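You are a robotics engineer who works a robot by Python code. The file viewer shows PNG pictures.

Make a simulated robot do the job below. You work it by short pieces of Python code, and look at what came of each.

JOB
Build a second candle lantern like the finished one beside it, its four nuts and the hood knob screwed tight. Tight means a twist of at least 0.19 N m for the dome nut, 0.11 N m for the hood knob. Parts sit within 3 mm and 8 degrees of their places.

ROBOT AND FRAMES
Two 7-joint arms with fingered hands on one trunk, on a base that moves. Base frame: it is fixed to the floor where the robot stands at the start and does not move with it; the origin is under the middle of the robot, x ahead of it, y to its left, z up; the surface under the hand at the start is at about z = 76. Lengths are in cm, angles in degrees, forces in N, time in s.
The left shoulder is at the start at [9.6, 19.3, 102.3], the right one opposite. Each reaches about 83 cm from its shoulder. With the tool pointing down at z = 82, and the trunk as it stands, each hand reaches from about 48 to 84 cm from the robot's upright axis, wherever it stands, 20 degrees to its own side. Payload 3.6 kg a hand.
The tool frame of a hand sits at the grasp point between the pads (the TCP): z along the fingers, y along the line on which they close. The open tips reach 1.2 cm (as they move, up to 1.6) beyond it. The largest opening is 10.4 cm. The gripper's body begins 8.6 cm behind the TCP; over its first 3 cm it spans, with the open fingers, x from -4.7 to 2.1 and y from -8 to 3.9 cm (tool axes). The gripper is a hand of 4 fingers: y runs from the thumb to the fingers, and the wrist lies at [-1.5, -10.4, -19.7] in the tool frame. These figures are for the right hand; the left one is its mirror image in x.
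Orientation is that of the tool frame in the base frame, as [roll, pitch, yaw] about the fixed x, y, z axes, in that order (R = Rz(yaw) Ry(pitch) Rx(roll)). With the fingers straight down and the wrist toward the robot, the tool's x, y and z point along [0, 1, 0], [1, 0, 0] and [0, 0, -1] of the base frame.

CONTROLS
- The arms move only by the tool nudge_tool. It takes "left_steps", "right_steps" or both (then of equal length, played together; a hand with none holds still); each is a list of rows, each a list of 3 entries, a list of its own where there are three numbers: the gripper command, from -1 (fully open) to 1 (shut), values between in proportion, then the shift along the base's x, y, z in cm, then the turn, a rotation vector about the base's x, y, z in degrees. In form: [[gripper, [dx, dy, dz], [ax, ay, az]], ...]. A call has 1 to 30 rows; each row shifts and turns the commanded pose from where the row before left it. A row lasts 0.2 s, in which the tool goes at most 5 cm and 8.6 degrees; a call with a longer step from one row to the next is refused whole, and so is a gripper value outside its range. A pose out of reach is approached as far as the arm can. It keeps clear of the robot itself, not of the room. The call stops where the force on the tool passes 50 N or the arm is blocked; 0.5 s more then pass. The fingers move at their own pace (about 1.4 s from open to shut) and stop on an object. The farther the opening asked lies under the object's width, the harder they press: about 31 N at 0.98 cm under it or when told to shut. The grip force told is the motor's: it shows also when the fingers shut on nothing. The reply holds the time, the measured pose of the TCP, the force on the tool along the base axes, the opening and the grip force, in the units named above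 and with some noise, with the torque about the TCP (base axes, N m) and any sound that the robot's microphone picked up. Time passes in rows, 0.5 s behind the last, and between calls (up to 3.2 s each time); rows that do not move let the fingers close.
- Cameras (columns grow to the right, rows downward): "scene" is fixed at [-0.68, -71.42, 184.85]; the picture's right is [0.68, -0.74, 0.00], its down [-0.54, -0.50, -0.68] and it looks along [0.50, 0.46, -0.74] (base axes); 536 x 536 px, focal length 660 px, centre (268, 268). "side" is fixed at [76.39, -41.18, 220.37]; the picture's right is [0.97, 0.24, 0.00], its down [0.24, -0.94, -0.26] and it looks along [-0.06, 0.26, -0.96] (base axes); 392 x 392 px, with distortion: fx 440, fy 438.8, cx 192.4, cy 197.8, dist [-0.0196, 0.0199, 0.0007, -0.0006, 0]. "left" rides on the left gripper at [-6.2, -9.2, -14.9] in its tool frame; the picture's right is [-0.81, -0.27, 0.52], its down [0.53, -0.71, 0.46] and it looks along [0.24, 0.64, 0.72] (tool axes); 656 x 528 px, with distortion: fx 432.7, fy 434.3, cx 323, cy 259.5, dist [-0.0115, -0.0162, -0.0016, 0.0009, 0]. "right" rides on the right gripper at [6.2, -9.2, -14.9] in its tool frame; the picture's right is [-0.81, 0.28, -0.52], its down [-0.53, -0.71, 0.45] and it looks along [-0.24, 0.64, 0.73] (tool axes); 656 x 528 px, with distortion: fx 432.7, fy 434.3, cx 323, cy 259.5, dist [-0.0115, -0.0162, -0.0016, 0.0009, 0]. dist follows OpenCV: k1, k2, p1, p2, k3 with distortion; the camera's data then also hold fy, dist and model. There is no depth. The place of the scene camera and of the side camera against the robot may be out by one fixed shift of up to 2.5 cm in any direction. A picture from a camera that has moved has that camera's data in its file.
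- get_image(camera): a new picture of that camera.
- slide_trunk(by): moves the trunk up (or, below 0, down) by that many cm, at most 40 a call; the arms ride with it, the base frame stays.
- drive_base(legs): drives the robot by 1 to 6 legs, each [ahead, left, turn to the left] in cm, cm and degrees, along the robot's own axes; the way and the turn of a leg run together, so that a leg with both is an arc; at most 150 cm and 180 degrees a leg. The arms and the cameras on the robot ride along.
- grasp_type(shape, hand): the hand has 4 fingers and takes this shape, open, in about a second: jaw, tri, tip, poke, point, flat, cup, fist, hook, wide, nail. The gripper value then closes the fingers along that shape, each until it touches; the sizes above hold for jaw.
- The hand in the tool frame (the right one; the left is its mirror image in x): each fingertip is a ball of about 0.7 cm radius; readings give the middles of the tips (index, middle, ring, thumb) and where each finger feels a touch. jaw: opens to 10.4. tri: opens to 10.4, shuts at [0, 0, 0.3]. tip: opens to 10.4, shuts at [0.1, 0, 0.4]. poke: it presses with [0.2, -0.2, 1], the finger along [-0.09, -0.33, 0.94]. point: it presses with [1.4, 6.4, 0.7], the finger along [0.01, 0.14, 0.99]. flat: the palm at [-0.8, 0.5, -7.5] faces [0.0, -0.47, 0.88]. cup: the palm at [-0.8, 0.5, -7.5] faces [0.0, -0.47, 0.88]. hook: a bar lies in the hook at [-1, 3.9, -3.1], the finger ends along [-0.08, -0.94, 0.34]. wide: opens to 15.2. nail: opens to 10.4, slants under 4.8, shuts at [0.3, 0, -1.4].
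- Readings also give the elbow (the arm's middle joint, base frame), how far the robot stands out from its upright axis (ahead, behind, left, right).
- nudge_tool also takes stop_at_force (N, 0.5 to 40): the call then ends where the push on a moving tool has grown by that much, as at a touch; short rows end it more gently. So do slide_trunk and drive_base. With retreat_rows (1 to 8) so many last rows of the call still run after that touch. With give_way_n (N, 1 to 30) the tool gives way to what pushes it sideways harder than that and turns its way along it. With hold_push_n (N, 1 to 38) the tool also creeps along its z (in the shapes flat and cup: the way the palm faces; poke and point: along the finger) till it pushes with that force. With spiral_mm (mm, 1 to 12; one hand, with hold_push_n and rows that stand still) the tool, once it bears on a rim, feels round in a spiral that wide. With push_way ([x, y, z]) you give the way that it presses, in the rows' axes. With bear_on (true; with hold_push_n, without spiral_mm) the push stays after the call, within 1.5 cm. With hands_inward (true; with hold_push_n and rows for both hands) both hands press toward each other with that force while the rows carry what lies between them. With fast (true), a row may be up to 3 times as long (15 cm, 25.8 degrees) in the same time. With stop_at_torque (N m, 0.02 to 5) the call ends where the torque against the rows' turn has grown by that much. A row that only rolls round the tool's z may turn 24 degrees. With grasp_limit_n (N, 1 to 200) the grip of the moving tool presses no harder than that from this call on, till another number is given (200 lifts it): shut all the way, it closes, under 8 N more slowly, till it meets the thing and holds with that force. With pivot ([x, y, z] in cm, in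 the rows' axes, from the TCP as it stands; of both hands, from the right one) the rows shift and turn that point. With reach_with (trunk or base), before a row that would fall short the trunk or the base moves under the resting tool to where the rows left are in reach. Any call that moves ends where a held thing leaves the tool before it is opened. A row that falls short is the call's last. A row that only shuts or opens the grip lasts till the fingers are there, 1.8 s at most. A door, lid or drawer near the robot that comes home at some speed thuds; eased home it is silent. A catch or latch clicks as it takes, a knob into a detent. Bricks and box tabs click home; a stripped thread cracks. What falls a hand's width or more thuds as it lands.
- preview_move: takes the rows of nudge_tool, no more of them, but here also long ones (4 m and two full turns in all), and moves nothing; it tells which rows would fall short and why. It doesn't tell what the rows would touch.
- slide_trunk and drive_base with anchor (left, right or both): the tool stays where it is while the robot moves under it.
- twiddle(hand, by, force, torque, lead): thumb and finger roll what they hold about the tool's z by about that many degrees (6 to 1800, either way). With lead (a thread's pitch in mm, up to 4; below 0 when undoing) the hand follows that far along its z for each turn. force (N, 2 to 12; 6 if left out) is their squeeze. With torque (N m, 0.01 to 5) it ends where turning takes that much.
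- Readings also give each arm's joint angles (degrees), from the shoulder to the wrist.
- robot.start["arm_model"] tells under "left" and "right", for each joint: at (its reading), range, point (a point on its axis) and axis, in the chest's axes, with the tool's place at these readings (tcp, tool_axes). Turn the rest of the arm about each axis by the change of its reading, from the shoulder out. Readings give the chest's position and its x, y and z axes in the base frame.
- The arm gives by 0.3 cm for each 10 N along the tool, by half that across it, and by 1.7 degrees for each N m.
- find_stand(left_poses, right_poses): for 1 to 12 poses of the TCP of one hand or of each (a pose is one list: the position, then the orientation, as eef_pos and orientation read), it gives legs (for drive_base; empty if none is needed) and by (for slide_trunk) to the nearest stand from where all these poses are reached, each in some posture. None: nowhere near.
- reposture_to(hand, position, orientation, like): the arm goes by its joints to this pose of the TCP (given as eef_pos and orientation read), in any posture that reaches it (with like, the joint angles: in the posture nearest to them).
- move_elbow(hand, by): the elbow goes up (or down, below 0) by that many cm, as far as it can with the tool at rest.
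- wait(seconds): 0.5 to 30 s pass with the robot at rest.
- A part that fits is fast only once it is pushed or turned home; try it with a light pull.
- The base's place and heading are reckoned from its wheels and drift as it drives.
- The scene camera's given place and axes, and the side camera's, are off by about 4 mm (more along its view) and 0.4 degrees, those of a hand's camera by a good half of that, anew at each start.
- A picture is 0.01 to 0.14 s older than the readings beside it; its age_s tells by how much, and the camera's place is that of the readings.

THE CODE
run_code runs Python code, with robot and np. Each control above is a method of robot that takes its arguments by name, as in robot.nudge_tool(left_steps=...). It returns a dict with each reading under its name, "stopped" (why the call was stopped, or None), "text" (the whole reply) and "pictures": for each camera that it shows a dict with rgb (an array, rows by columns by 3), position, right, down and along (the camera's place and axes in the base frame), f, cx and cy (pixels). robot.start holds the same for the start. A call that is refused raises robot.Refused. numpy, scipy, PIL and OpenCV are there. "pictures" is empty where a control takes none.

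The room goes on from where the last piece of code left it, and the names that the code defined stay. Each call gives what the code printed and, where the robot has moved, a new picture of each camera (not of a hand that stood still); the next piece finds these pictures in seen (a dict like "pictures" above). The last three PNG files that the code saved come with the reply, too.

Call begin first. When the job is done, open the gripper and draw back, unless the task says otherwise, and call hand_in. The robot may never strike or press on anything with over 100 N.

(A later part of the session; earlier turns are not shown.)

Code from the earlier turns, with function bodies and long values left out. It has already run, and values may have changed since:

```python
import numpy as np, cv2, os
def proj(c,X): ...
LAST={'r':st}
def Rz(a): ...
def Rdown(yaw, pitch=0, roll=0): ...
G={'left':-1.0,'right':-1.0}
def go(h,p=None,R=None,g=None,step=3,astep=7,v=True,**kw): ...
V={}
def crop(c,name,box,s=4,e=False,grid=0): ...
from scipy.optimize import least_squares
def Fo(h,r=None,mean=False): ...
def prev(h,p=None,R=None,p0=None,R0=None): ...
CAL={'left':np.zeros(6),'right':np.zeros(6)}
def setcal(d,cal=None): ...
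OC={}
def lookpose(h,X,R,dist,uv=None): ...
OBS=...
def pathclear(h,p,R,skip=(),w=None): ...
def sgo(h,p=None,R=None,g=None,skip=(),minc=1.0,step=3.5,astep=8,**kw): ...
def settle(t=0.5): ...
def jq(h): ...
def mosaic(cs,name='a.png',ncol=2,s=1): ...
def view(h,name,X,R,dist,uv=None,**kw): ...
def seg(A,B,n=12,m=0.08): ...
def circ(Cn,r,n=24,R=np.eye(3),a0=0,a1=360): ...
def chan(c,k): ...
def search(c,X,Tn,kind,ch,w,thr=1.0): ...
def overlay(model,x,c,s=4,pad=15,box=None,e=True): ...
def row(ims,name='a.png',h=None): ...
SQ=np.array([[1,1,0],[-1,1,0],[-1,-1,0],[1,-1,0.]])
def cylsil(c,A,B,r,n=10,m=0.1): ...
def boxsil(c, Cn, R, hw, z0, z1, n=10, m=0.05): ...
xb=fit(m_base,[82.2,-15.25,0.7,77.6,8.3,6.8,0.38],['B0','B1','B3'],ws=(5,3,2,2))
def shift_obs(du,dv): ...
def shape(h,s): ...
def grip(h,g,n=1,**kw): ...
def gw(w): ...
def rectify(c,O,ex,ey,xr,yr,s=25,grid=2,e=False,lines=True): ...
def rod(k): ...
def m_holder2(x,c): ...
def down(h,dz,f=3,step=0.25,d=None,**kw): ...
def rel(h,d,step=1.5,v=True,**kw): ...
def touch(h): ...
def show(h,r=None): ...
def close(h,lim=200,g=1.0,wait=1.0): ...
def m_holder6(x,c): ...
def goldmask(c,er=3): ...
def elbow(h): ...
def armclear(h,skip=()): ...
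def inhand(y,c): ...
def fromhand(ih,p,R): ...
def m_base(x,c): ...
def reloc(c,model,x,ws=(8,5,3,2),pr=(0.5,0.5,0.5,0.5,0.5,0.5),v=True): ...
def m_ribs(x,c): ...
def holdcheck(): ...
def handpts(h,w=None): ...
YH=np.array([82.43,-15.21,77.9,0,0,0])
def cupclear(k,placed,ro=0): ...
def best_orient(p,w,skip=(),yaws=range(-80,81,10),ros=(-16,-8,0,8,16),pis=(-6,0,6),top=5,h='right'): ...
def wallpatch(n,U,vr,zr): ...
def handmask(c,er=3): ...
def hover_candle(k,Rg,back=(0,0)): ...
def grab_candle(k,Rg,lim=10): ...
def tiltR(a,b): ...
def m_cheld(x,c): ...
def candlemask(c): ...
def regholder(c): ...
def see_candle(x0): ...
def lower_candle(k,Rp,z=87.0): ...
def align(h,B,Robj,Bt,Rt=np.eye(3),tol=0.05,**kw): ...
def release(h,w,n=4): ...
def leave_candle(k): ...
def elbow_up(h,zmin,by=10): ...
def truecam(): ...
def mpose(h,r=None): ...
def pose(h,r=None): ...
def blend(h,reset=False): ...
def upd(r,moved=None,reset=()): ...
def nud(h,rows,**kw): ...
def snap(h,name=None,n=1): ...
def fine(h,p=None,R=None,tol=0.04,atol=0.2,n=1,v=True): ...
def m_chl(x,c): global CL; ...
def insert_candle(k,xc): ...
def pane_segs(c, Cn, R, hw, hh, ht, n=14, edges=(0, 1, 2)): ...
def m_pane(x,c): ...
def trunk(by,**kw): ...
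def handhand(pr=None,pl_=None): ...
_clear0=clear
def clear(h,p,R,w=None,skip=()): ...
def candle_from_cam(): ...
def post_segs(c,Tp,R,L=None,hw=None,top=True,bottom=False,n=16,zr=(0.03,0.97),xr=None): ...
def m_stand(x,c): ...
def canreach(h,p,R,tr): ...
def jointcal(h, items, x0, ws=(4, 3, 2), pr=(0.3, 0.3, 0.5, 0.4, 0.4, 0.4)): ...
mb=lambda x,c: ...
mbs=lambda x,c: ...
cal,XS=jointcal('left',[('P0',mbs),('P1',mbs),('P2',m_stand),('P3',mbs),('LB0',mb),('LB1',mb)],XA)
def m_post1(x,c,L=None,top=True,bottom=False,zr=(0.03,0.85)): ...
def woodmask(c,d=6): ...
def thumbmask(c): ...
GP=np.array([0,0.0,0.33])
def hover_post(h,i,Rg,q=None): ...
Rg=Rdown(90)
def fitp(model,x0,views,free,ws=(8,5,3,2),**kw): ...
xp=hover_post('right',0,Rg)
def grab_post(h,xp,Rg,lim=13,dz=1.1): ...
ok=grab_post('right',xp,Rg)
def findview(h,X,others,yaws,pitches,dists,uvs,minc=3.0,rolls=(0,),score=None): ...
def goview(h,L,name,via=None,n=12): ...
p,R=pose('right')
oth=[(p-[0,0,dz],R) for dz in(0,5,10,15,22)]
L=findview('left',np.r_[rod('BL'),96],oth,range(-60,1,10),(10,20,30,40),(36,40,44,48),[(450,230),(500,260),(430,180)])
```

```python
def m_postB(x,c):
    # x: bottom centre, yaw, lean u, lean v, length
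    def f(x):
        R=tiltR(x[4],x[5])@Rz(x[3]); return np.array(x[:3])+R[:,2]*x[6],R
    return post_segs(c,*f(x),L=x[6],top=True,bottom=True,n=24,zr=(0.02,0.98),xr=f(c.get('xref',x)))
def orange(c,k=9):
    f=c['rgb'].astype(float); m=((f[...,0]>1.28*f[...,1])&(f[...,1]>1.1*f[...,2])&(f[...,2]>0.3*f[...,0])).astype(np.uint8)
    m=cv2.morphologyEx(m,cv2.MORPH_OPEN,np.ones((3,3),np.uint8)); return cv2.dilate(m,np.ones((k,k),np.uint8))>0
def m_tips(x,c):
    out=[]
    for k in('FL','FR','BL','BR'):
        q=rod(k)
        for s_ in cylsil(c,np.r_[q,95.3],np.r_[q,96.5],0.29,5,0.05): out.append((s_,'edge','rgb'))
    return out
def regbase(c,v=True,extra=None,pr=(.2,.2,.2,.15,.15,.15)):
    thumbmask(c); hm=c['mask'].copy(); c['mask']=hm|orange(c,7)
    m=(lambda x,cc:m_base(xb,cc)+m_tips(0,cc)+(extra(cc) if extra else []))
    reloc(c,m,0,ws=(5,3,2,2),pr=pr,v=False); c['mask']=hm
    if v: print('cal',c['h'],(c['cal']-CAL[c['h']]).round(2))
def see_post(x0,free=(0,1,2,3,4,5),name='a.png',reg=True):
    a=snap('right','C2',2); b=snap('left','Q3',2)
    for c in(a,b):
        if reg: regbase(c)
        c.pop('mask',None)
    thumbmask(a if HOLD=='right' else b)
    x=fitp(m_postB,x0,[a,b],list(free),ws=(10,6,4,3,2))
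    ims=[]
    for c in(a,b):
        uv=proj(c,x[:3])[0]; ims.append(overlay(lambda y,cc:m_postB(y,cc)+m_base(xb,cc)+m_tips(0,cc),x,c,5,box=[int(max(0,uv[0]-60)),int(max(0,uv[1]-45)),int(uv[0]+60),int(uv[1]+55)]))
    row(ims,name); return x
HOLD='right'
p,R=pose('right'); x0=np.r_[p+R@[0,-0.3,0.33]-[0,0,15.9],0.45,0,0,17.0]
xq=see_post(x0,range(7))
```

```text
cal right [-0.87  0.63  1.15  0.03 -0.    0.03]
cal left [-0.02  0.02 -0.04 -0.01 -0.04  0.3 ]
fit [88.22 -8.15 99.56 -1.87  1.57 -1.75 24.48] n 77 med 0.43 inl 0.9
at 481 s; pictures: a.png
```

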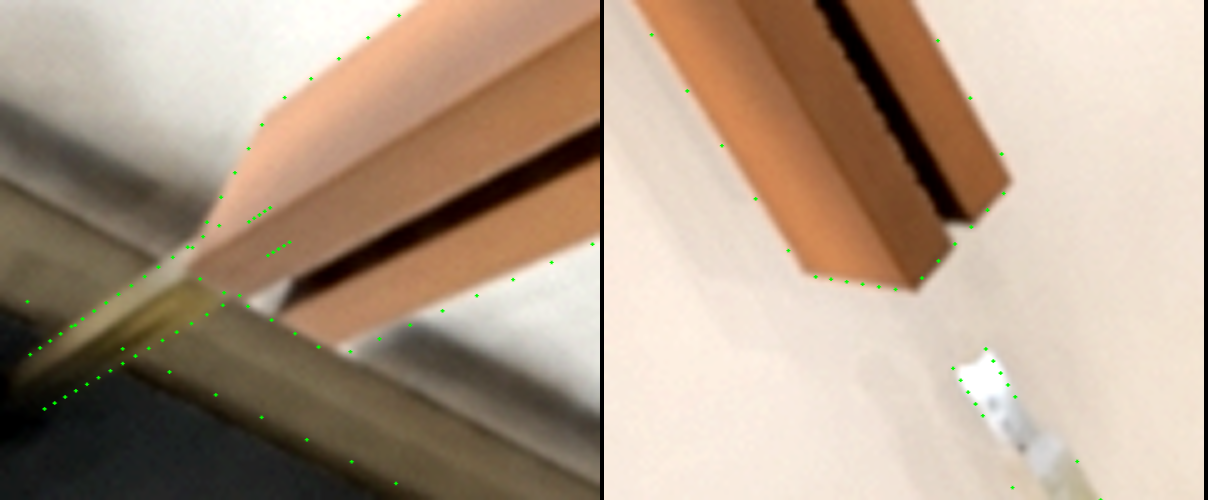

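```python
def rob(r,f): return f*np.sign(r)*np.sqrt(np.log1p((r/f)**2))
def reloc(c,model,x,ws=(8,5,3,2),pr=(0.5,0.5,0.5,0.5,0.5,0.5),v=True):
    c=V[c] if isinstance(c,str) else c; base=CAL.get(c['h'],np.zeros(6)); cal=base.copy()
    for w in ws:
        setcal(c,cal); cs=model(x,c); g=[search(c,X,Tn,k,ch,w) for (X,Tn),k,ch in cs]
        m,nr,ok=[np.concatenate([a[k] for a in g]) for k in range(3)]; X=np.vstack([a[0][0] for a in cs])
        def res(y):
            d=setcal({k:c[k] for k in('p0','R0','h','f','cx','cy','fy','dist') if k in c},y)
            return np.r_[rob(((proj(d,X)-m)*nr).sum(1)[ok],max(.4,w/5)),(y-base)/np.array(pr)*0.8]
        s=least_squares(res,cal,max_nfev=30); cal=s.x
    setcal(c,cal); c['cal']=cal; c['nreg']=int((np.abs(s.fun[:-6])<0.45).sum())
    if v: print('reloc',cal.round(2),'n',len(s.fun),'med',np.median(np.abs(s.fun)).round(2))
    return cal
def fit(model,x0,views,ws=(8,5,3,2),prior=None,v=True,fs=0.4):
    views=[V[c] if isinstance(c,str) else c for c in views]; x=np.array(x0,float); x00=x.copy()
    for w in ws:
        M=[]
        for c in views:
            c.pop('xref',None); cs=model(x,c); got_=[search(c,X,Tn,kind,ch,w) for (X,Tn),kind,ch in cs]
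            M.append([np.concatenate([g[k] for g in got_]) for k in range(3)]+[x.copy()])
        def raw(x):
            out=[]
            for c,(m,nr,ok,xr) in zip(views,M):
                c['xref']=xr
                X=np.vstack([a[0][0] for a in model(x,c)]); out.append(((proj(c,X)-m)*nr).sum(1)[ok]); del c['xref']
            return out
        def res(x):
            r_=rob(np.concatenate(raw(x)),max(fs,w/5))
            return r_ if prior is None else np.r_[r_,(x-x00)/np.array(prior)*0.6]
        s=least_squares(res,x,max_nfev=40); x=s.x
    if v:
        rr=raw(x); print('fit',x.round(2),'inliers',[f'{(np.abs(a)<1).sum()}/{len(a)}' for a in rr],'med',np.median(np.abs(np.concatenate(rr))).round(2))
    return x
def m_plate(c):
    Q=YH[:3]+SQ*4.61; return [(seg(Q[i],Q[(i+1)%4],14,0.04),'edge','gold') for i in range(4)]
def regbase(c,v=True,pr=(.12,.12,.12,.1,.1,.1)):
    thumbmask(c); hm=c['mask'].copy(); c['mask']=hm|orange(c,7)|(cv2.dilate(candlemask(c).astype(np.uint8),np.ones((5,5),np.uint8))>0)&(c['rgb'].mean(2)>110)
    reloc(c,lambda x,cc:m_base(xb,cc)+m_tips(0,cc)+m_plate(cc),0,ws=(5,3,2,2),pr=pr,v=False); c['mask']=hm
    if v: print('cal',c['h'],(c['cal']-CAL[c['h']]).round(2),c['nreg'])
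def see_post(x0,free=(0,1,2,3,4,5),name='a.png',reg=regbase,extra=None):
    a=snap('right','C2',2); b=snap('left','Q3',2)
    for c in(a,b):
        if reg: reg(c)
        c.pop('mask',None)
    thumbmask(a if HOLD=='right' else b)
    x=fitp(m_postB,x0,[a,b],list(free),ws=(10,6,4,3,2),prior=np.array([2,2,2,10,5,5,.5])[list(free)])
    ims=[]; extra=extra or (lambda cc:m_base(xb,cc)+m_tips(0,cc))
    for c in(a,b):
        uv=proj(c,x[:3])[0]; ims.append(overlay(lambda y,cc:m_postB(y,cc)+extra(cc),x,c,5,box=[int(max(0,uv[0]-60)),int(max(0,uv[1]-45)),int(uv[0]+60),int(uv[1]+55)]))
    row(ims,name); return x
xq=see_post(x0,range(7))
row([overlay(m_postB,xq,'C2',3),overlay(m_postB,xq,'Q3',2)],'b.png')
```

```text
cal right [-0.06 -0.07  0.01 -0.01  0.01 -0.01] 69
cal left [ 0.03 -0.01 -0.05  0.01  0.01  0.05] 94
fit [88.72 -8.45 99.21  3.05 -1.35 -0.37 16.96] inliers ['37/57', '38/58'] med 0.54
at 481 s; pictures: a.png, b.png
```

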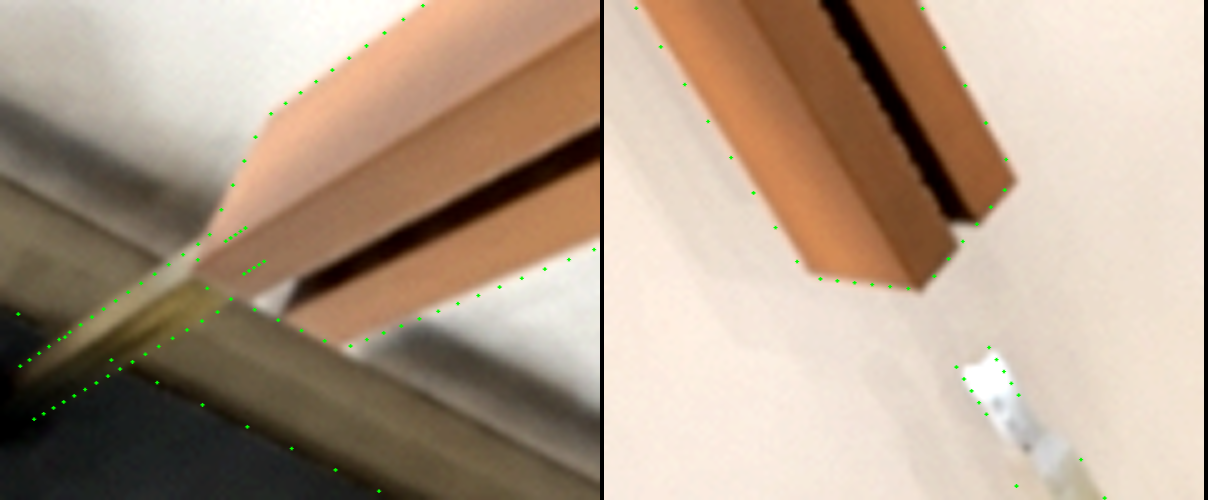

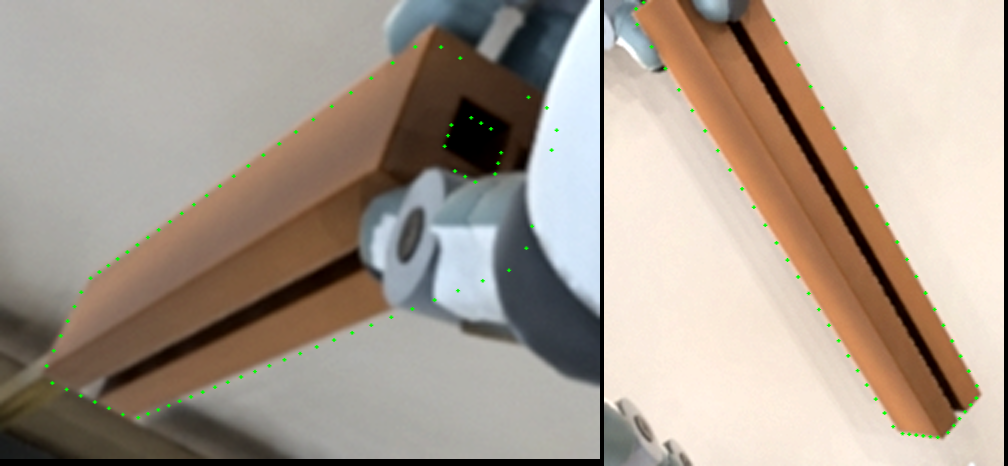

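```python
def bundle(items,x0,xpr,ws=(4,3,2),own_s=(.06,.06,.06,.06,.06,.06),pts=()):
    x=np.array(x0,float); x00=x.copy(); cal={h:CAL[h].copy() for h in CAL}; nx=len(x); own=np.zeros((len(items),6))
    from scipy.sparse import lil_matrix
    for w in ws:
        M=[]
        for (n,m),o in zip(items,own):
            c=V[n]; setcal(c,cal[c['h']]+o); g=[search(c,X,Tn,k,ch,w) for (X,Tn),k,ch in m(x,c)]
            M.append([np.concatenate([a[k] for a in g]) for k in range(3)]+[c['position'].copy()])
        xr=x.copy()
        def vres(i,calv,xx):
            n,m=items[i]; mm,nr,ok,cp=M[i]; c=V[n]
            d=setcal({k:c[k] for k in('p0','R0','h','f','cx','cy','fy','dist')},calv); e=dict(d); e['position']=cp; e['xref']=xr
            X=np.vstack([a[0][0] for a in m(xx,e)]); return ((proj(d,X)-mm)*nr).sum(1)[ok]
        for it in range(4):
            N=12+nx+6*len(items); A=np.zeros((N,N)); b=np.zeros(N); tot=[]
            for i,(n,m) in enumerate(items):
                h=V[n]['h']; cv=cal[h]+own[i]; r0=vres(i,cv,x); tot.append(r0); J=np.zeros((len(r0),N))
                for k in range(6):
                    d=np.zeros(6); d[k]=1e-3; g=(vres(i,cv+d,x)-r0)/1e-3; J[:,(0 if h=='left' else 6)+k]=g; J[:,12+nx+6*i+k]=g
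                for k in range(nx):
                    d=np.zeros(nx); d[k]=1e-3; J[:,12+k]=(vres(i,cv,x+d)-r0)/1e-3
                W=1/(1+(r0/max(.4,w/5))**2)/0.8**2; A+=J.T@(J*W[:,None]); b+=J.T@(W*r0)
            y=np.r_[cal['left'],cal['right'],x-x00,own.ravel()]; P_=1/np.r_[[.3,.3,.4,.3,.3,.3]*2,xpr,list(own_s)*len(items)]**2
            dy=-np.linalg.solve(A+np.diag(P_),b+P_*y)
            cal['left']+=dy[:6]; cal['right']+=dy[6:12]; x=x+dy[12:12+nx]; own=own+dy[12+nx:].reshape(-1,6)
    sd=np.sqrt(np.diag(np.linalg.inv(A+np.diag(P_))))
    print('left',cal['left'].round(2),sd[:6].round(2)); print('right',cal['right'].round(2),sd[6:12].round(2)); print('x',x.round(2))
    for (n,m),o,t in zip(items,own,tot): print(n,o.round(2),(np.abs(t)<1).sum(),len(t))
    return cal,x
def mB(x,c):
    u,v,a,zt,hw,d,rh=x[:7]; out=m_base(x[:7],c)
    for i in range(4):
        q=np.array([u,v,0])+Rz(a)@SQ[i]*d
        for s_ in cylsil(c,q+[0,0,95.4],q+[0,0,96.4],0.29,4,0.05): out.append((s_,'edge','rgb'))
    return out
def mH(x,c):
    u,v,z,a,hw=x[7:12]; Q=np.array([u,v,z])+SQ@Rz(a).T*hw; return [(seg(Q[i],Q[(i+1)%4],14,0.04),'edge','gold') for i in range(4)]
def mHc(x,c):
    u,v,z,a,hw=x[7:12]; return mH(x,c)+[(circ(np.array([u,v,z+x[12]])+Rz(a)@SQ[i]*2.5,x[13],20),'ridge','gray') for i in range(4)]
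def mS(x,c):
    c=dict(c)
    if 'xref' in c: c['xref']=c['xref'][14:20]
    return m_stand(x[14:20],c)
def mF(x,c):
    u,v,z,a=x[20:24]; return [(circ(np.array([u,v,z])+Rz(a)@SQ[i]*x[5],x[24],10),'edge','gray') for i in range(4)]
def U(*ms): return lambda x,c:sum([m(x,c) for m in ms],[])
items=[('B0',mB),('B1',mB),('B3',mB),('H9',U(mB,mHc)),('C3',U(mB,mH)),('P0',U(mB,mS)),('PN0',U(mB,mH)),('C2',U(mB,mH))]+[(n,mF) for n in('F0','F3','F4','F5','F6','F7','F8','PN2')]+[('LB0',mB),('LB1',U(mB,mHc)),('C4',U(mB,mH)),('P1',U(mB,mS,mH)),('P2',mS),('P3',U(mB,mS,mH)),('Q0',U(mB,mS,mH)),('Q3',U(mB,mH))]
for n,m in items:
    c=V[n]; thumbmask(c)
    if n[0]=='F' : c.pop('mask')
x0=np.r_[xb,82.43,-15.21,77.9,0,4.61,1.5,1.56,XS,57.45,-54.66,77.05,0.8,0.33]
cal,XB=bundle(items,x0,[.5,.5,1,.5,.3,.05,.05, .5,.5,.5,1,.05,.2,.1, .5,.5,1,.5,.1,.05, .5,.5,.5,1,.1])
```

```text
left [-0.18 -0.25  0.11 -0.06 -0.11 -0.02] [0.06 0.07 0.08 0.06 0.05 0.05]
right [ 0.09  0.   -0.49  0.05  0.01  0.23] [0.05 0.05 0.07 0.05 0.04 0.05]
x [ 82.3  -15.22   0.24  77.35   8.53   6.8    0.4   82.35 -15.18  77.77  -0.27   4.62   1.46   1.56  62.77   6.45  -0.14  93.98   6.59   1.2   57.45 -54.61
  76.78   0.58   0.32]
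B0 [0.01 0.01 0.02 0.02 0.01 0.01] 132 162
B1 [ 0.02  0.   -0.01 -0.02  0.    0.02] 148 172
B3 [-0.02  0.06 -0.04  0.04  0.    0.01] 145 170
H9 [ 0.01  0.03  0.    0.03  0.02 -0.01] 274 301
C3 [-0.01 -0.01 -0.01 -0.01  0.03 -0.02] 92 102
P0 [-0.04  0.07  0.02  0.05 -0.01  0.02] 229 257
PN0 [-0.02 -0.07 -0.02 -0.06  0.01 -0.03] 75 91
C2 [-0.01 -0.04  0.01 -0.01 -0.01  0.  ] 83 102
F0 [-0.02  0.08 -0.01  0.06  0.02  0.02] 39 40
F3 [ 0.   -0.04  0.03 -0.02 -0.01 -0.02] 40 40
F4 [-0.01 -0.03  0.03 -0.02  0.    0.  ] 40 40
F5 [ 0.01 -0.02  0.01 -0.01 -0.01  0.01] 40 40
F6 [ 0.   -0.04 -0.   -0.03 -0.   -0.02] 40 40
F7 [ 0.06  0.03 -0.03  0.02 -0.04  0.02] 38 40
F8 [ 0.02 -0.   -0.01 -0.   -0.01  0.  ] 40 40
PN2 [ 0.   -0.03  0.01 -0.03 -0.01 -0.01] 30 30
LB0 [-0.03 -0.01  0.03 -0.01  0.03 -0.01] 156 167
LB1 [-0.01  0.03  0.03  0.01 -0.02 -0.04] 277 300
C4 [-0.    0.01  0.01  0.02 -0.01  0.01] 163 203
P1 [ 0.04 -0.01 -0.04 -0.01 -0.02 -0.04] 306 331
P2 [-0.02 -0.02 -0.02 -0.05 -0.02 -0.01] 173 177
P3 [-0.03  0.01  0.01  0.02  0.09  0.05] 364 392
Q0 [ 0.04  0.02  0.    0.05 -0.03 -0.  ] 329 374
Q3 [ 0.02 -0.04 -0.   -0.03 -0.04  0.04] 114 124
at 481 s; pictures: none, as the robot has not moved
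```

```python
CAL['left']=cal['left'].copy(); CAL['right']=cal['right'].copy()
for c in V.values():
    if 'p0' in c: setcal(c)
xb=XB[:7].copy(); BC=xb[:2].copy(); BA=xb[2]; YH=np.r_[XB[7:10],XB[10],0,0]; XS=XB[14:20].copy()
PS={i:np.array([XS[0],XS[1],XS[3]])+Rz(XS[2])@[0,XS[4]*i,0] for i in range(4)}
def m_plate(c):
    Q=YH[:3]+SQ@Rz(YH[3]).T*4.62; return [(seg(Q[i],Q[(i+1)%4],14,0.04),'edge','gold') for i in range(4)]
def thumbmask(c):
    m=np.zeros(c['rgb'].shape[:2],np.uint8)
    poly=np.array([(656,140),(410,145),(340,200),(305,255),(286,300),(296,309),(312,303),(340,320),(338,358),(305,354),(280,368),(278,405),(330,430),(400,445),(480,380),(560,470),(656,528)])
    if c['h']=='left': poly[:,0]=646-poly[:,0]; poly[poly[:,0]<0,0]=0
    cv2.fillPoly(m,[poly],1); c['mask']=m>0; return c
xq=see_post(np.r_[xq[:3],0.3,xq[4:]],range(7))
row([overlay(m_postB,xq,'C2',3),overlay(m_postB,xq,'Q3',2)],'b.png'); print(rod('BL'))
```

```text
cal right [ 0.   -0.07 -0.01  0.01 -0.03 -0.  ] 80
cal left [ 0.   -0.04 -0.01 -0.02 -0.05  0.07] 97
fit [88.66 -8.38 99.16 -0.57 -1.18 -0.31 16.94] inliers ['59/66', '56/58'] med 0.23
[89.07 -8.39]
at 481 s; pictures: a.png, b.png
```

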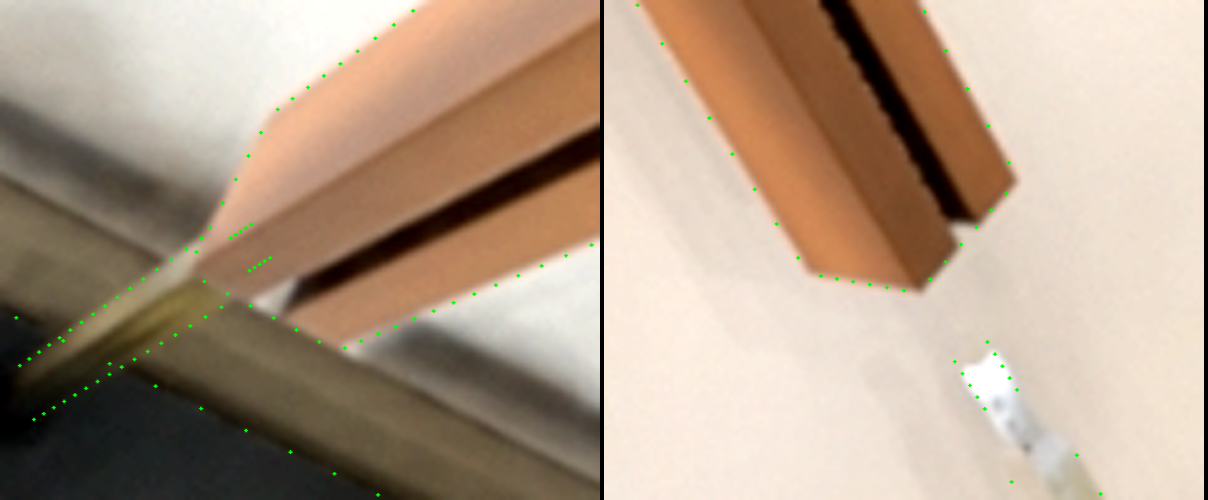

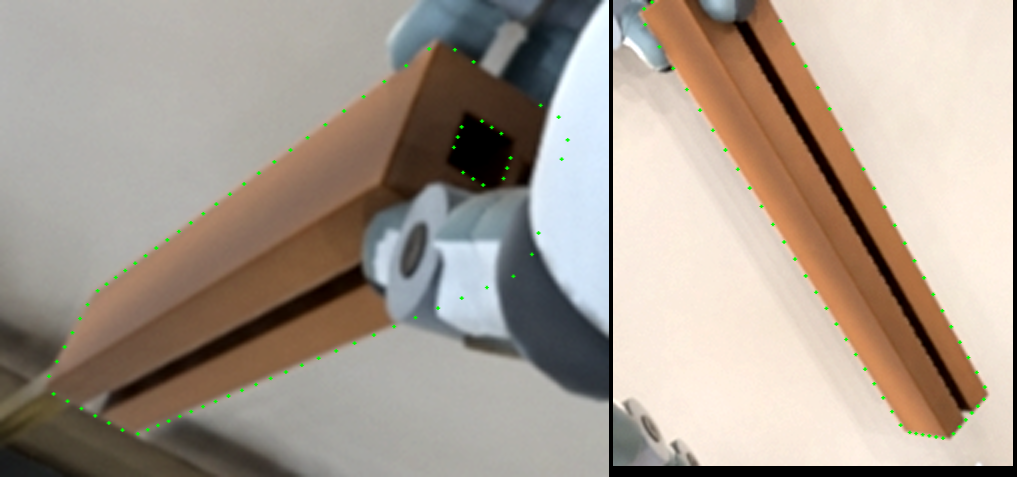

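```python
def Rpost(x): return tiltR(x[4],x[5])@Rz(x[3])
def aim_post(h,xq,tgt,zb,yaw=None,**kw):
    yaw=BA if yaw is None else yaw
    align(h,xq[:3],Rpost(xq),np.r_[tgt,zb],Rz(yaw)); print(clear(h,*pose(h)))
    x=see_post(np.r_[tgt,zb,yaw,0,0,17.0],**kw); print('off',x[:2]-tgt); return x
xq=aim_post('right',xq,rod('BL'),97.2)
if np.linalg.norm(xq[:2]-rod('BL'))>0.08: align('right',xq[:3],np.eye(3),np.r_[rod('BL'),xq[2]])
r=down('right',4.0,2.5,0.15)
```

```text
r p [ 89.3   -8.31 113.54] ypr [ 1.2 -1.  -0.3] F [-0.4 -0.5 -0.6] M [ 0.01  0.02 -0.03] w 1.82 gf 12.6 touch [[0.78, 0.82, 0.26], [-0.88, 0.96, 0.28], None, [0.0, -1.42, 0.14]]
(0.2, 'wall')
cal right [-0.03 -0.1  -0.01  0.   -0.04 -0.03] 77
cal left [ 0.01 -0.04  0.01 -0.03 -0.04  0.05] 95
fit [89.2  -8.28 97.05  0.23 -0.14 -0.13] inliers ['60/65', '69/75'] med 0.26
off [0.13 0.11]
r p [ 89.21  -8.41 113.53] ypr [ 1.2 -0.9 -0.3] F [-0.2 -0.7 -1.1] M [ 0.01  0.01 -0.03] w 1.82 gf 13.1 touch [[0.79, 0.87, 0.29], [-0.92, 1.01, 0.36], None, [0.03, -1.43, 0.25]]
r p [ 89.23  -8.37 109.54] ypr [ 1.2 -0.9 -0.4] F [ 0.  -0.6 -1.3] M [-0.   -0.05  0.01] w 1.79 gf 13.3 touch [[0.89, 0.89, 0.39], [-0.93, 0.88, 0.36], None, [0.0, -1.37, 0.2]]
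at 489 s; pictures: scene, right, side, a.png
```

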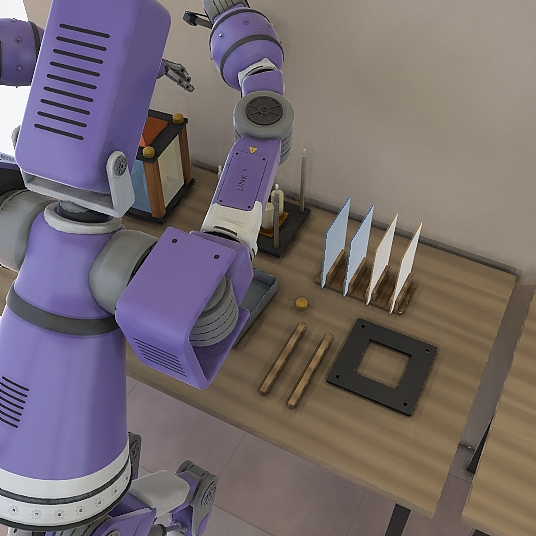

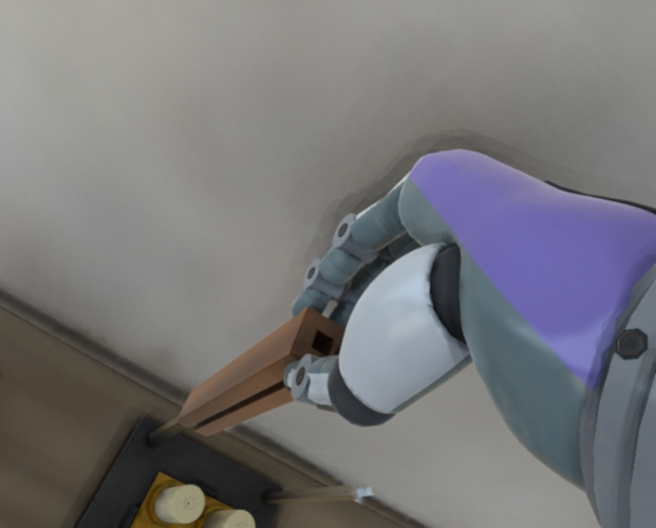

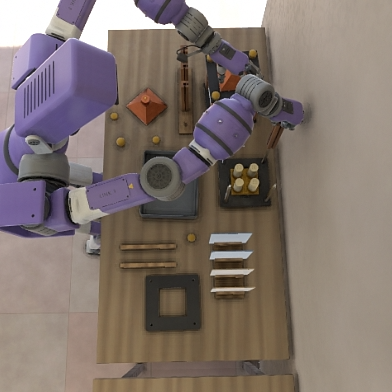

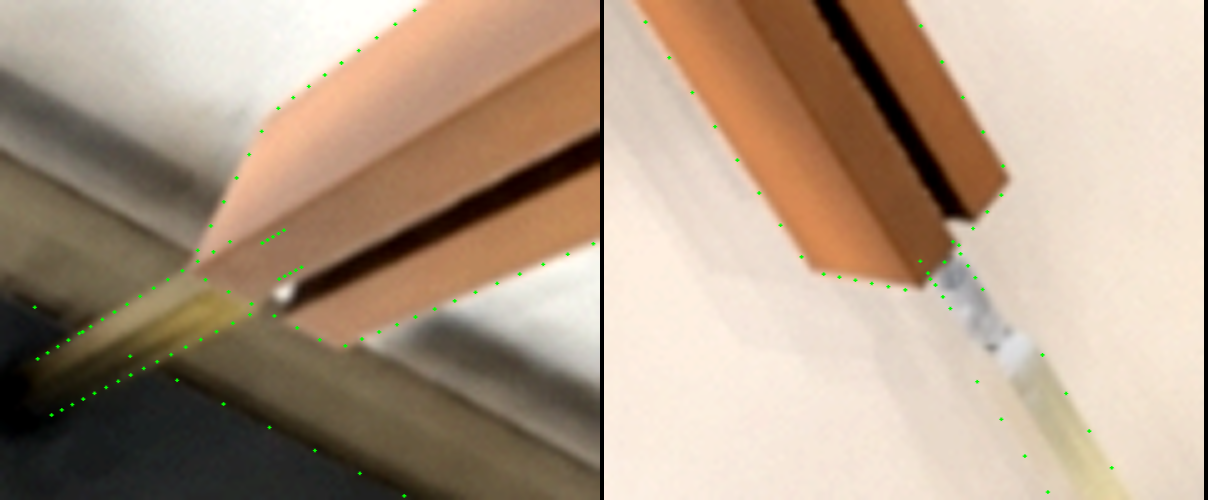

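```python
def seat_post(h,zend):
    r=down(h,pose(h)[0][2]-zend-1.0,4,0.5)
    if r['stopped']: return False
    r=down(h,1.5,3,0.12); return abs(pose(h)[0][2]-zend)<0.35
def release_shift(h,w,shift,n=5):
    w0=LAST['r'][h+'_gripper_width']; ws=list(np.linspace(w0+0.3,w,n))
    nud(h,[[gw(x),(np.array(shift)*(1/2 if i>=n-2 else 0)).tolist(),[0,0,0]] for i,x in enumerate(ws)]+[[gw(w),[0,0,0],[0,0,0]]]*2); settle(); show(h)
ok=seat_post('right',93.8); print(ok,handhand())
if ok:
    release_shift('right',2.9,[-0.25,0,0])
    r=down('right',5.5,3,0.4,d=[0,0,1]); rel('right',[-2,-1,4])
    q=rod('BL'); OBS['postBL']=(q[0]-1.2,q[0]+1.2,q[1]-1.2,q[1]+1.2,76,94.4)
    snap('left','Q3',2); crop(V['Q3'],'a.png',(400,180,656,450),3,True)
```

```text
>> stopped in row 18 (right hand): the force on the tool changed by as much as was asked; 
r p [ 89.24  -8.22 101.42] ypr [ 1.1 -0.9 -0.4] F [ 1.1  1.1 -1.6] M [ 0.03 -0.06 -0.03] w 1.8 gf 13.4 touch [[0.9, 0.88, 0.4], [-0.92, 0.87, 0.24], None, [-0.01, -1.28, 0.19]]
False 4.8
at 493 s; pictures: scene, right, side
```

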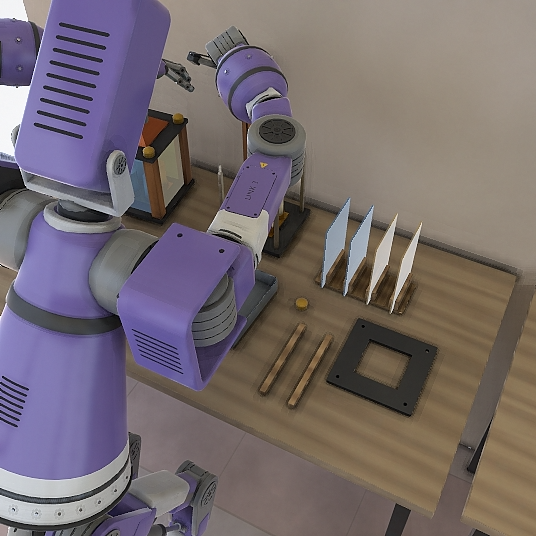

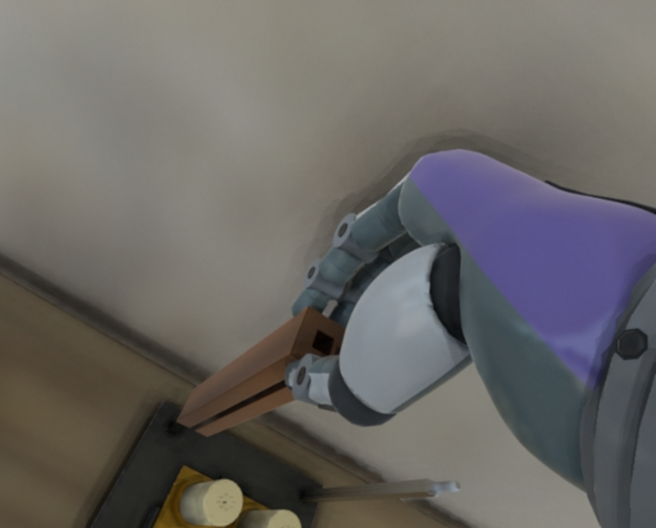

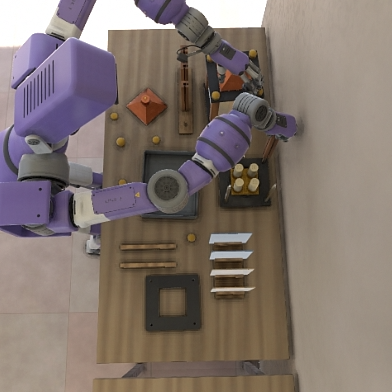

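```python
settle(1); show('right')
def ease(h,k=0.04,mx=0.15):
    settle(0.8); f=Fo(h,None,True); d=np.clip(np.r_[f[:2]*k,0],-mx,mx)
    if np.linalg.norm(f[:2])>1.0: nud(h,[[G[h],d.tolist(),[0,0,0]]])
    return f
def seat_post(h,zend,f=5):
    for i in range(6):
        dz=pose(h)[0][2]-zend-0.8
        if dz<0.2: break
        r=down(h,min(dz,5),f,0.3); print(ease(h))
    r=down(h,pose(h)[0][2]-zend+0.5,4,0.12); return abs(pose(h)[0][2]-zend)<0.35
ease('right',0.06)
ok=seat_post('right',93.8); print(ok,handhand())
if ok:
    release_shift('right',2.9,[-0.25,0,0])
    r=down('right',5.5,3,0.4,d=[0,0,1]); rel('right',[-2,-1,4])
    q=rod('BL'); OBS['postBL']=(q[0]-1.2,q[0]+1.2,q[1]-1.2,q[1]+1.2,76,94.4)
    snap('left','Q3',2); crop(V['Q3'],'a.png',(400,180,656,450),3,True)
```

```text
r p [ 89.24  -8.23 101.43] ypr [ 1.1 -0.8 -0.4] F [ 1.8 -0.  -1.5] M [ 0.01 -0.02  0.  ] w 1.8 gf 13.2 touch [[0.88, 0.92, 0.4], [-0.88, 0.88, 0.3], None, [-0.05, -1.29, 0.17]]
r p [89.35 -8.24 96.48] ypr [ 1.1 -0.9 -0.4] F [-0.4  0.   0. ] M [ 0.01 -0.04  0.03] w 1.59 gf 13.0 touch [[0.9, 0.77, 0.44], [-1.0, 0.87, 0.3], None, [-0.02, -1.32, 0.16]]
[ 0.48 -0.44 -0.27]
r p [89.32 -8.27 94.62] ypr [ 1.2 -0.9 -0.4] F [ 0.1  0.5 -0.5] M [ 0.03 -0.02  0.01] w 1.72 gf 12.5 touch [[0.8, 0.95, 0.4], [-0.97, 0.85, 0.34], None, [0.01, -1.37, 0.15]]
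[0.58 0.58 0.  ]
   >> stopped in row 10 (right hand): the force on the tool changed by as much as was asked; 
r p [89.33 -8.37 94.03] ypr [ 1.2 -0.9 -0.4] F [ 0.8 -0.2  1. ] M [-0.01 -0.01  0.01] w 1.67 gf 12.9 touch [[0.85, 0.84, 0.37], [-0.97, 0.75, 0.28], None, [-0.1, -1.36, 0.21]]
True 3.4
r p [89.11 -8.27 93.98] ypr [ 1.2 -0.9 -0.4] F [ 0.3  0.1 -0.5] M [-0.02 -0.03 -0.02] w 2.99 gf 0.0 
r p [89.1 -8.3 99.5] ypr [ 1.2 -0.9 -0.4] F [ 0.3 -0.5  0.7] M [-0.01  0.    0.01] w 2.89 gf 0.1 
r p [ 87.1   -9.3  103.48] ypr [ 1.1 -0.9 -0.4] F [-0.5  0.1 -0.3] M [-0.03 -0.02 -0.02] w 2.85 gf 0.0
at 512 s; pictures: scene, right, side, a.png
```

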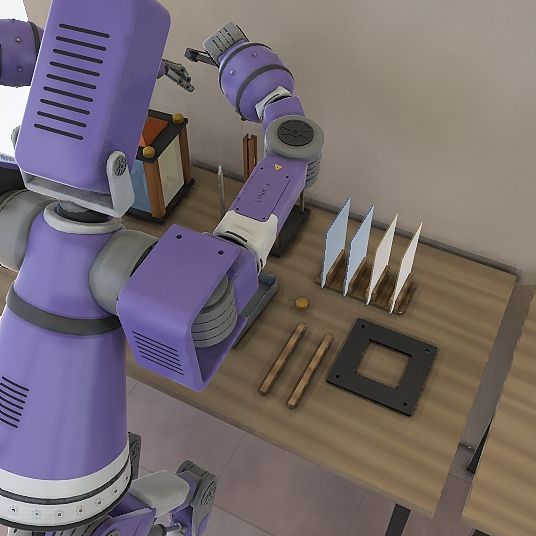

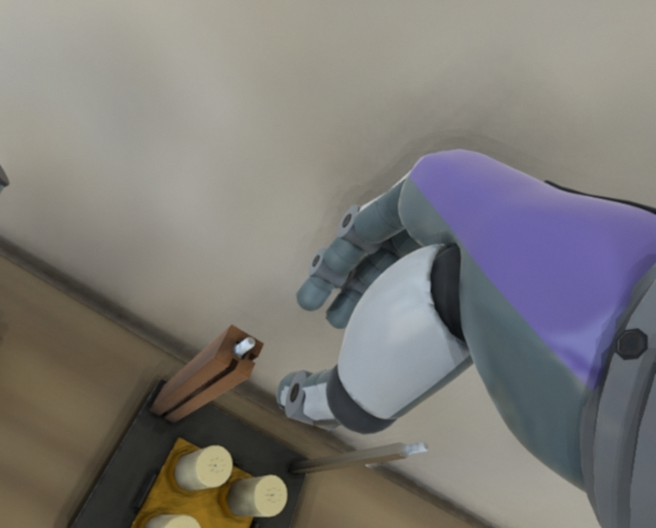

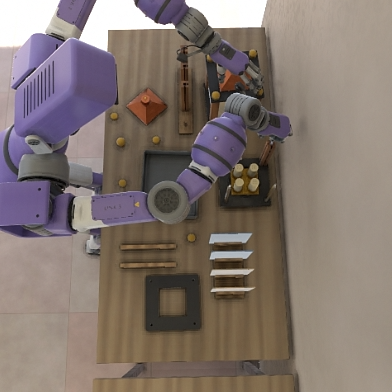

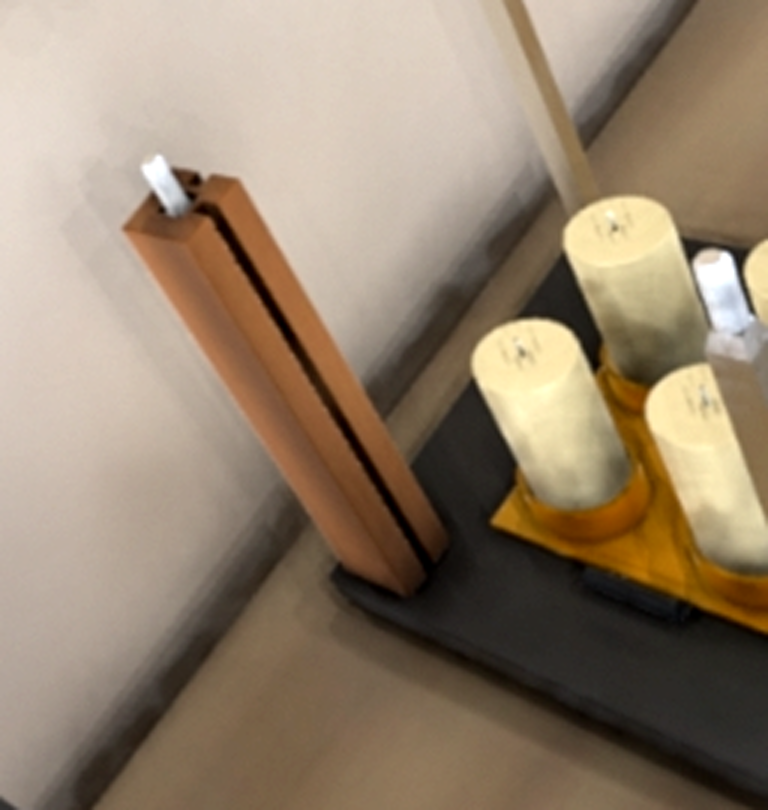

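```python
sgo('right',[76,-16,106],Rdown(20),g=gw(3.5))
sgo('left',[66,18,114],Rdown(-25,15)); sgo('left',[50,28,112],Rdown(-25,5))
Rg=Rdown(90)
sgo('right',[62,4,104],Rg)
PS[1][2]=94.0
xp=hover_post('right',1,Rg); print(jq('right'),armclear('right'),handhand())
print(clear('right',np.r_[xp[:2],92.9]-Rg@GP,Rg,None,('p1',)))
```

```text
r p [ 75.99 -16.   106.01] ypr [20.  0.  0.] F [ 0.  -0.2 -0.7] M [0.01 0.03 0.03] w 3.3 gf 0.0 
l p [ 65.99  17.94 114.03] ypr [-25.   15.1   0. ] F [-0.1  0.1  0.2] M [ 0.02  0.04 -0.01] w 10.38 gf 0.0 
l p [ 50.    27.97 112.02] ypr [-24.9   5.   -0. ] F [-0.1  0.1  0.1] M [ 0.   -0.03 -0.02] w 10.38 gf 0.0 
r p [ 62.04   4.   104.01] ypr [90. -0. -0.] F [0.  0.5 0.8] M [-0.    0.02  0.  ] w 3.3 gf 0.1 
r p [ 62.81  13.03 101.33] ypr [90.  -0.1  0. ] F [-0.5  0.4 -0.9] M [-0.   -0.01  0.02] w 3.3 gf 0.0 
fit [62.79 13.04  0.43] inliers ['51/52'] med 0.24
r p [62.76 13.05 96.76] ypr [90. -0.  0.] F [-0.3  0.6 -0.1] M [ 0.01 -0.02 -0.01] w 3.3 gf 0.0 
fit [62.8  13.   -0.89] inliers ['36/40'] med 0.18
[118.2 -10.4 -89.1  72.2  94.7 -54.4  -8.9] (16.7, 'fin') 11.8
(0.5, 'p2')
at 523 s; pictures: scene, right, left, side, a.png
```

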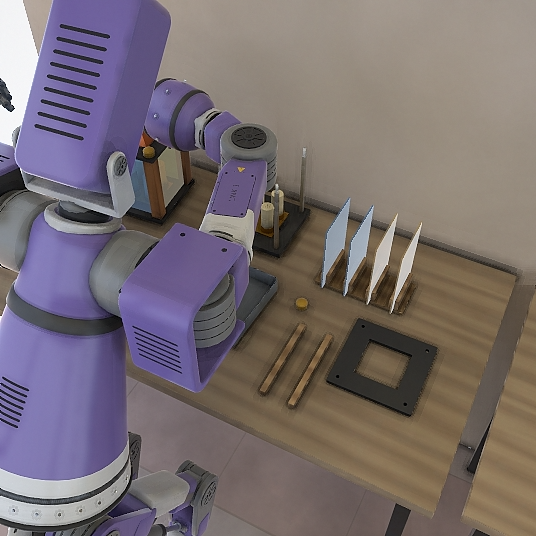

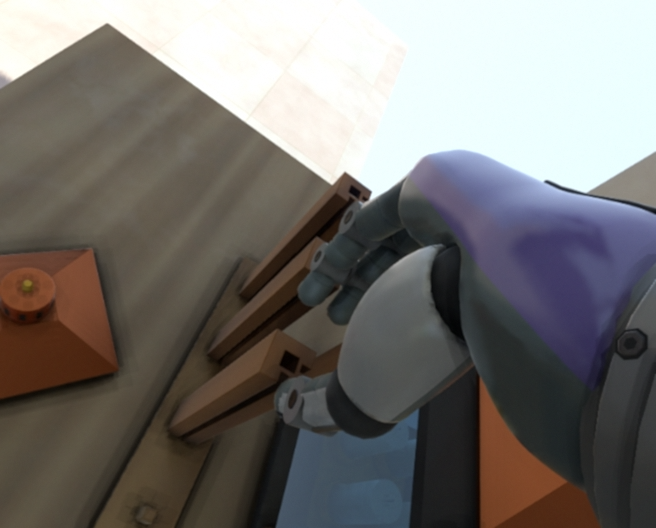

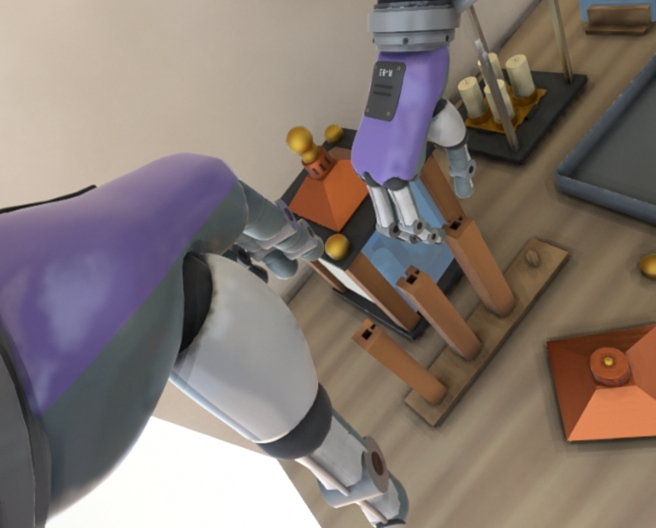

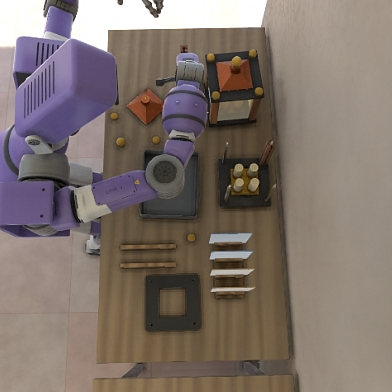

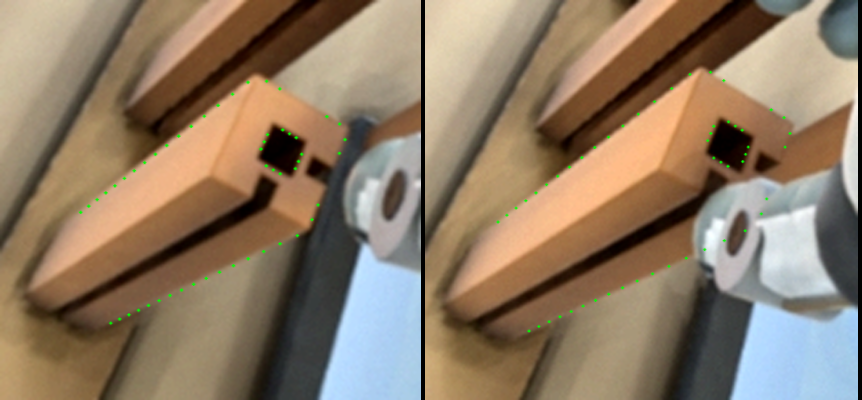

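```python
GP=np.array([0,-0.15,0.33])
def postguess(h,yaw):
    p,R=pose(h); return np.r_[p+R@[0,-0.25,0.33]-[0,0,15.9],yaw,0,0,17.0]
def left_watch(k,zs=(0,5,10,15,22),yaws=range(-70,1,10)):
    p,R=pose('right'); oth=[(p-[0,0,dz],R) for dz in zs]
    L=findview('left',np.r_[rod(k),96],oth,yaws,(0,10,20,30),(38,42,46,50),[(450,230),(480,200),(430,180)],minc=3.5)
    return goview('left',L,'Q3',n=30)
def m_placed(c):
    out=[]
    for k in('BL','BR','FL','FR'):
        if 'post'+k in OBS: out+=post_segs(c,np.r_[rod(k),94.4],Rz(BA),top=False,n=12,zr=(0.03,0.9))
    return out
def regbase(c,v=True,pr=(.1,.1,.1,.08,.08,.08)):
    thumbmask(c); hm=c['mask'].copy(); c['mask']=hm|orange(c,7)|(cv2.dilate(candlemask(c).astype(np.uint8),np.ones((5,5),np.uint8))>0)&(c['rgb'].mean(2)>110)
    reloc(c,lambda x,cc:m_base(xb,cc)+m_tips(0,cc)+m_plate(cc),0,ws=(4,3,2,2),pr=pr,v=False); c['mask']=hm
    if v: print('cal',c['h'],(c['cal']-CAL[c['h']]).round(2),c['nreg'])
ok=grab_post('right',xp,Rg)
if ok:
    OBS.pop('p1')
    sgo('right',[63,8,116.5],Rdown(85),step=2.5)
    sgo('right',[70,-12,116.5],Rdown(30),step=2.5,astep=6)
    sgo('right',np.r_[rod('FR'),115.3],Rdown(BA),step=2,astep=6); print(jq('right'),elbow('right'))
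    sgo('left',[58,18,113],Rdown(-35,10))
    left_watch('FR')
    xq=see_post(postguess('right',BA),reg=regbase); print(xq[:2]-rod('FR'))
```

```text
r p [62.78 13.2  93.2 ] ypr [90. -0.  0.] F [-0.2 -0.4  0.5] M [0.01 0.02 0.01] w 3.3 gf 0.0 
r p [62.78 13.2  93.2 ] ypr [90. -0.  0.] F [-0.2 -0.1 -0. ] M [0.01 0.02 0.02] w 1.82 gf 12.7 touch [[0.86, 0.83, 0.26], [-0.9, 0.92, 0.32], None, [0.05, -1.31, 0.25]]
r p [62.78 13.19 97.19] ypr [90.  -0.1  0. ] F [ 0.4  0.2 -0.1] M [-0.01 -0.01 -0.04] w 1.82 gf 12.9 touch [[0.89, 0.83, 0.26], [-0.89, 0.88, 0.27], None, [0.02, -1.3, 0.22]]
r p [ 63.     8.01 116.49] ypr [85.  0. -0.] F [ 0.3 -0.1 -0.5] M [ 0.01 -0.    0.  ] w 1.76 gf 13.4 touch [[0.91, 0.87, 0.32], [-0.98, 0.83, 0.29], None, [-0.1, -1.3, 0.23]]
r p [ 70.03 -12.01 116.5 ] ypr [30.   0.1 -0.1] F [-0.9 -0.4 -1.1] M [-0.02 -0.    0.01] w 1.74 gf 13.4 touch [[0.94, 0.86, 0.25], [-0.91, 0.91, 0.28], None, [-0.07, -1.31, 0.21]]
r p [ 75.53 -22.06 115.32] ypr [ 0.3 -0.   0. ] F [-0.3 -0.2 -1.4] M [-0.04 -0.02  0.01] w 1.83 gf 12.7 touch [[0.88, 0.89, 0.42], [-0.88, 0.9, 0.28], None, [-0.07, -1.37, 0.08]]
[151.5  33.2 -99.1  99.8  85.1 -79.4  67.2] [ 51.06 -48.73 131.22]
l p [ 57.95  18.05 113.01] ypr [-35.    9.9   0. ] F [0.1 0.1 0.1] M [-0.03 -0.02 -0.02] w 10.38 gf 0.0 
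l p [68.43 -0.86 99.16] ypr [-50.   29.9  -0.1] F [-0.5 -0.5 -0.2] M [ 0.04 -0.05  0.01] w 10.38 gf 0.1 
(-50, 30, 0, 38, (430, 180), 4.6, 10.4) [-19.4 113.1  27.8 126.3  96.2   3.4  -5.9] [ 39.03  32.6  124.15]
cal right [-0.03  0.05 -0.05  0.03  0.02  0.01] 154
cal left [-0.02  0.06 -0.02  0.02 -0.03 -0.01] 125
fit [ 75.02 -22.13  99.25   4.79   0.52   0.07] inliers ['61/63', '47/47'] med 0.14
[-0.51 -0.08]
at 541 s; pictures: scene, right, left, side, a.png
```

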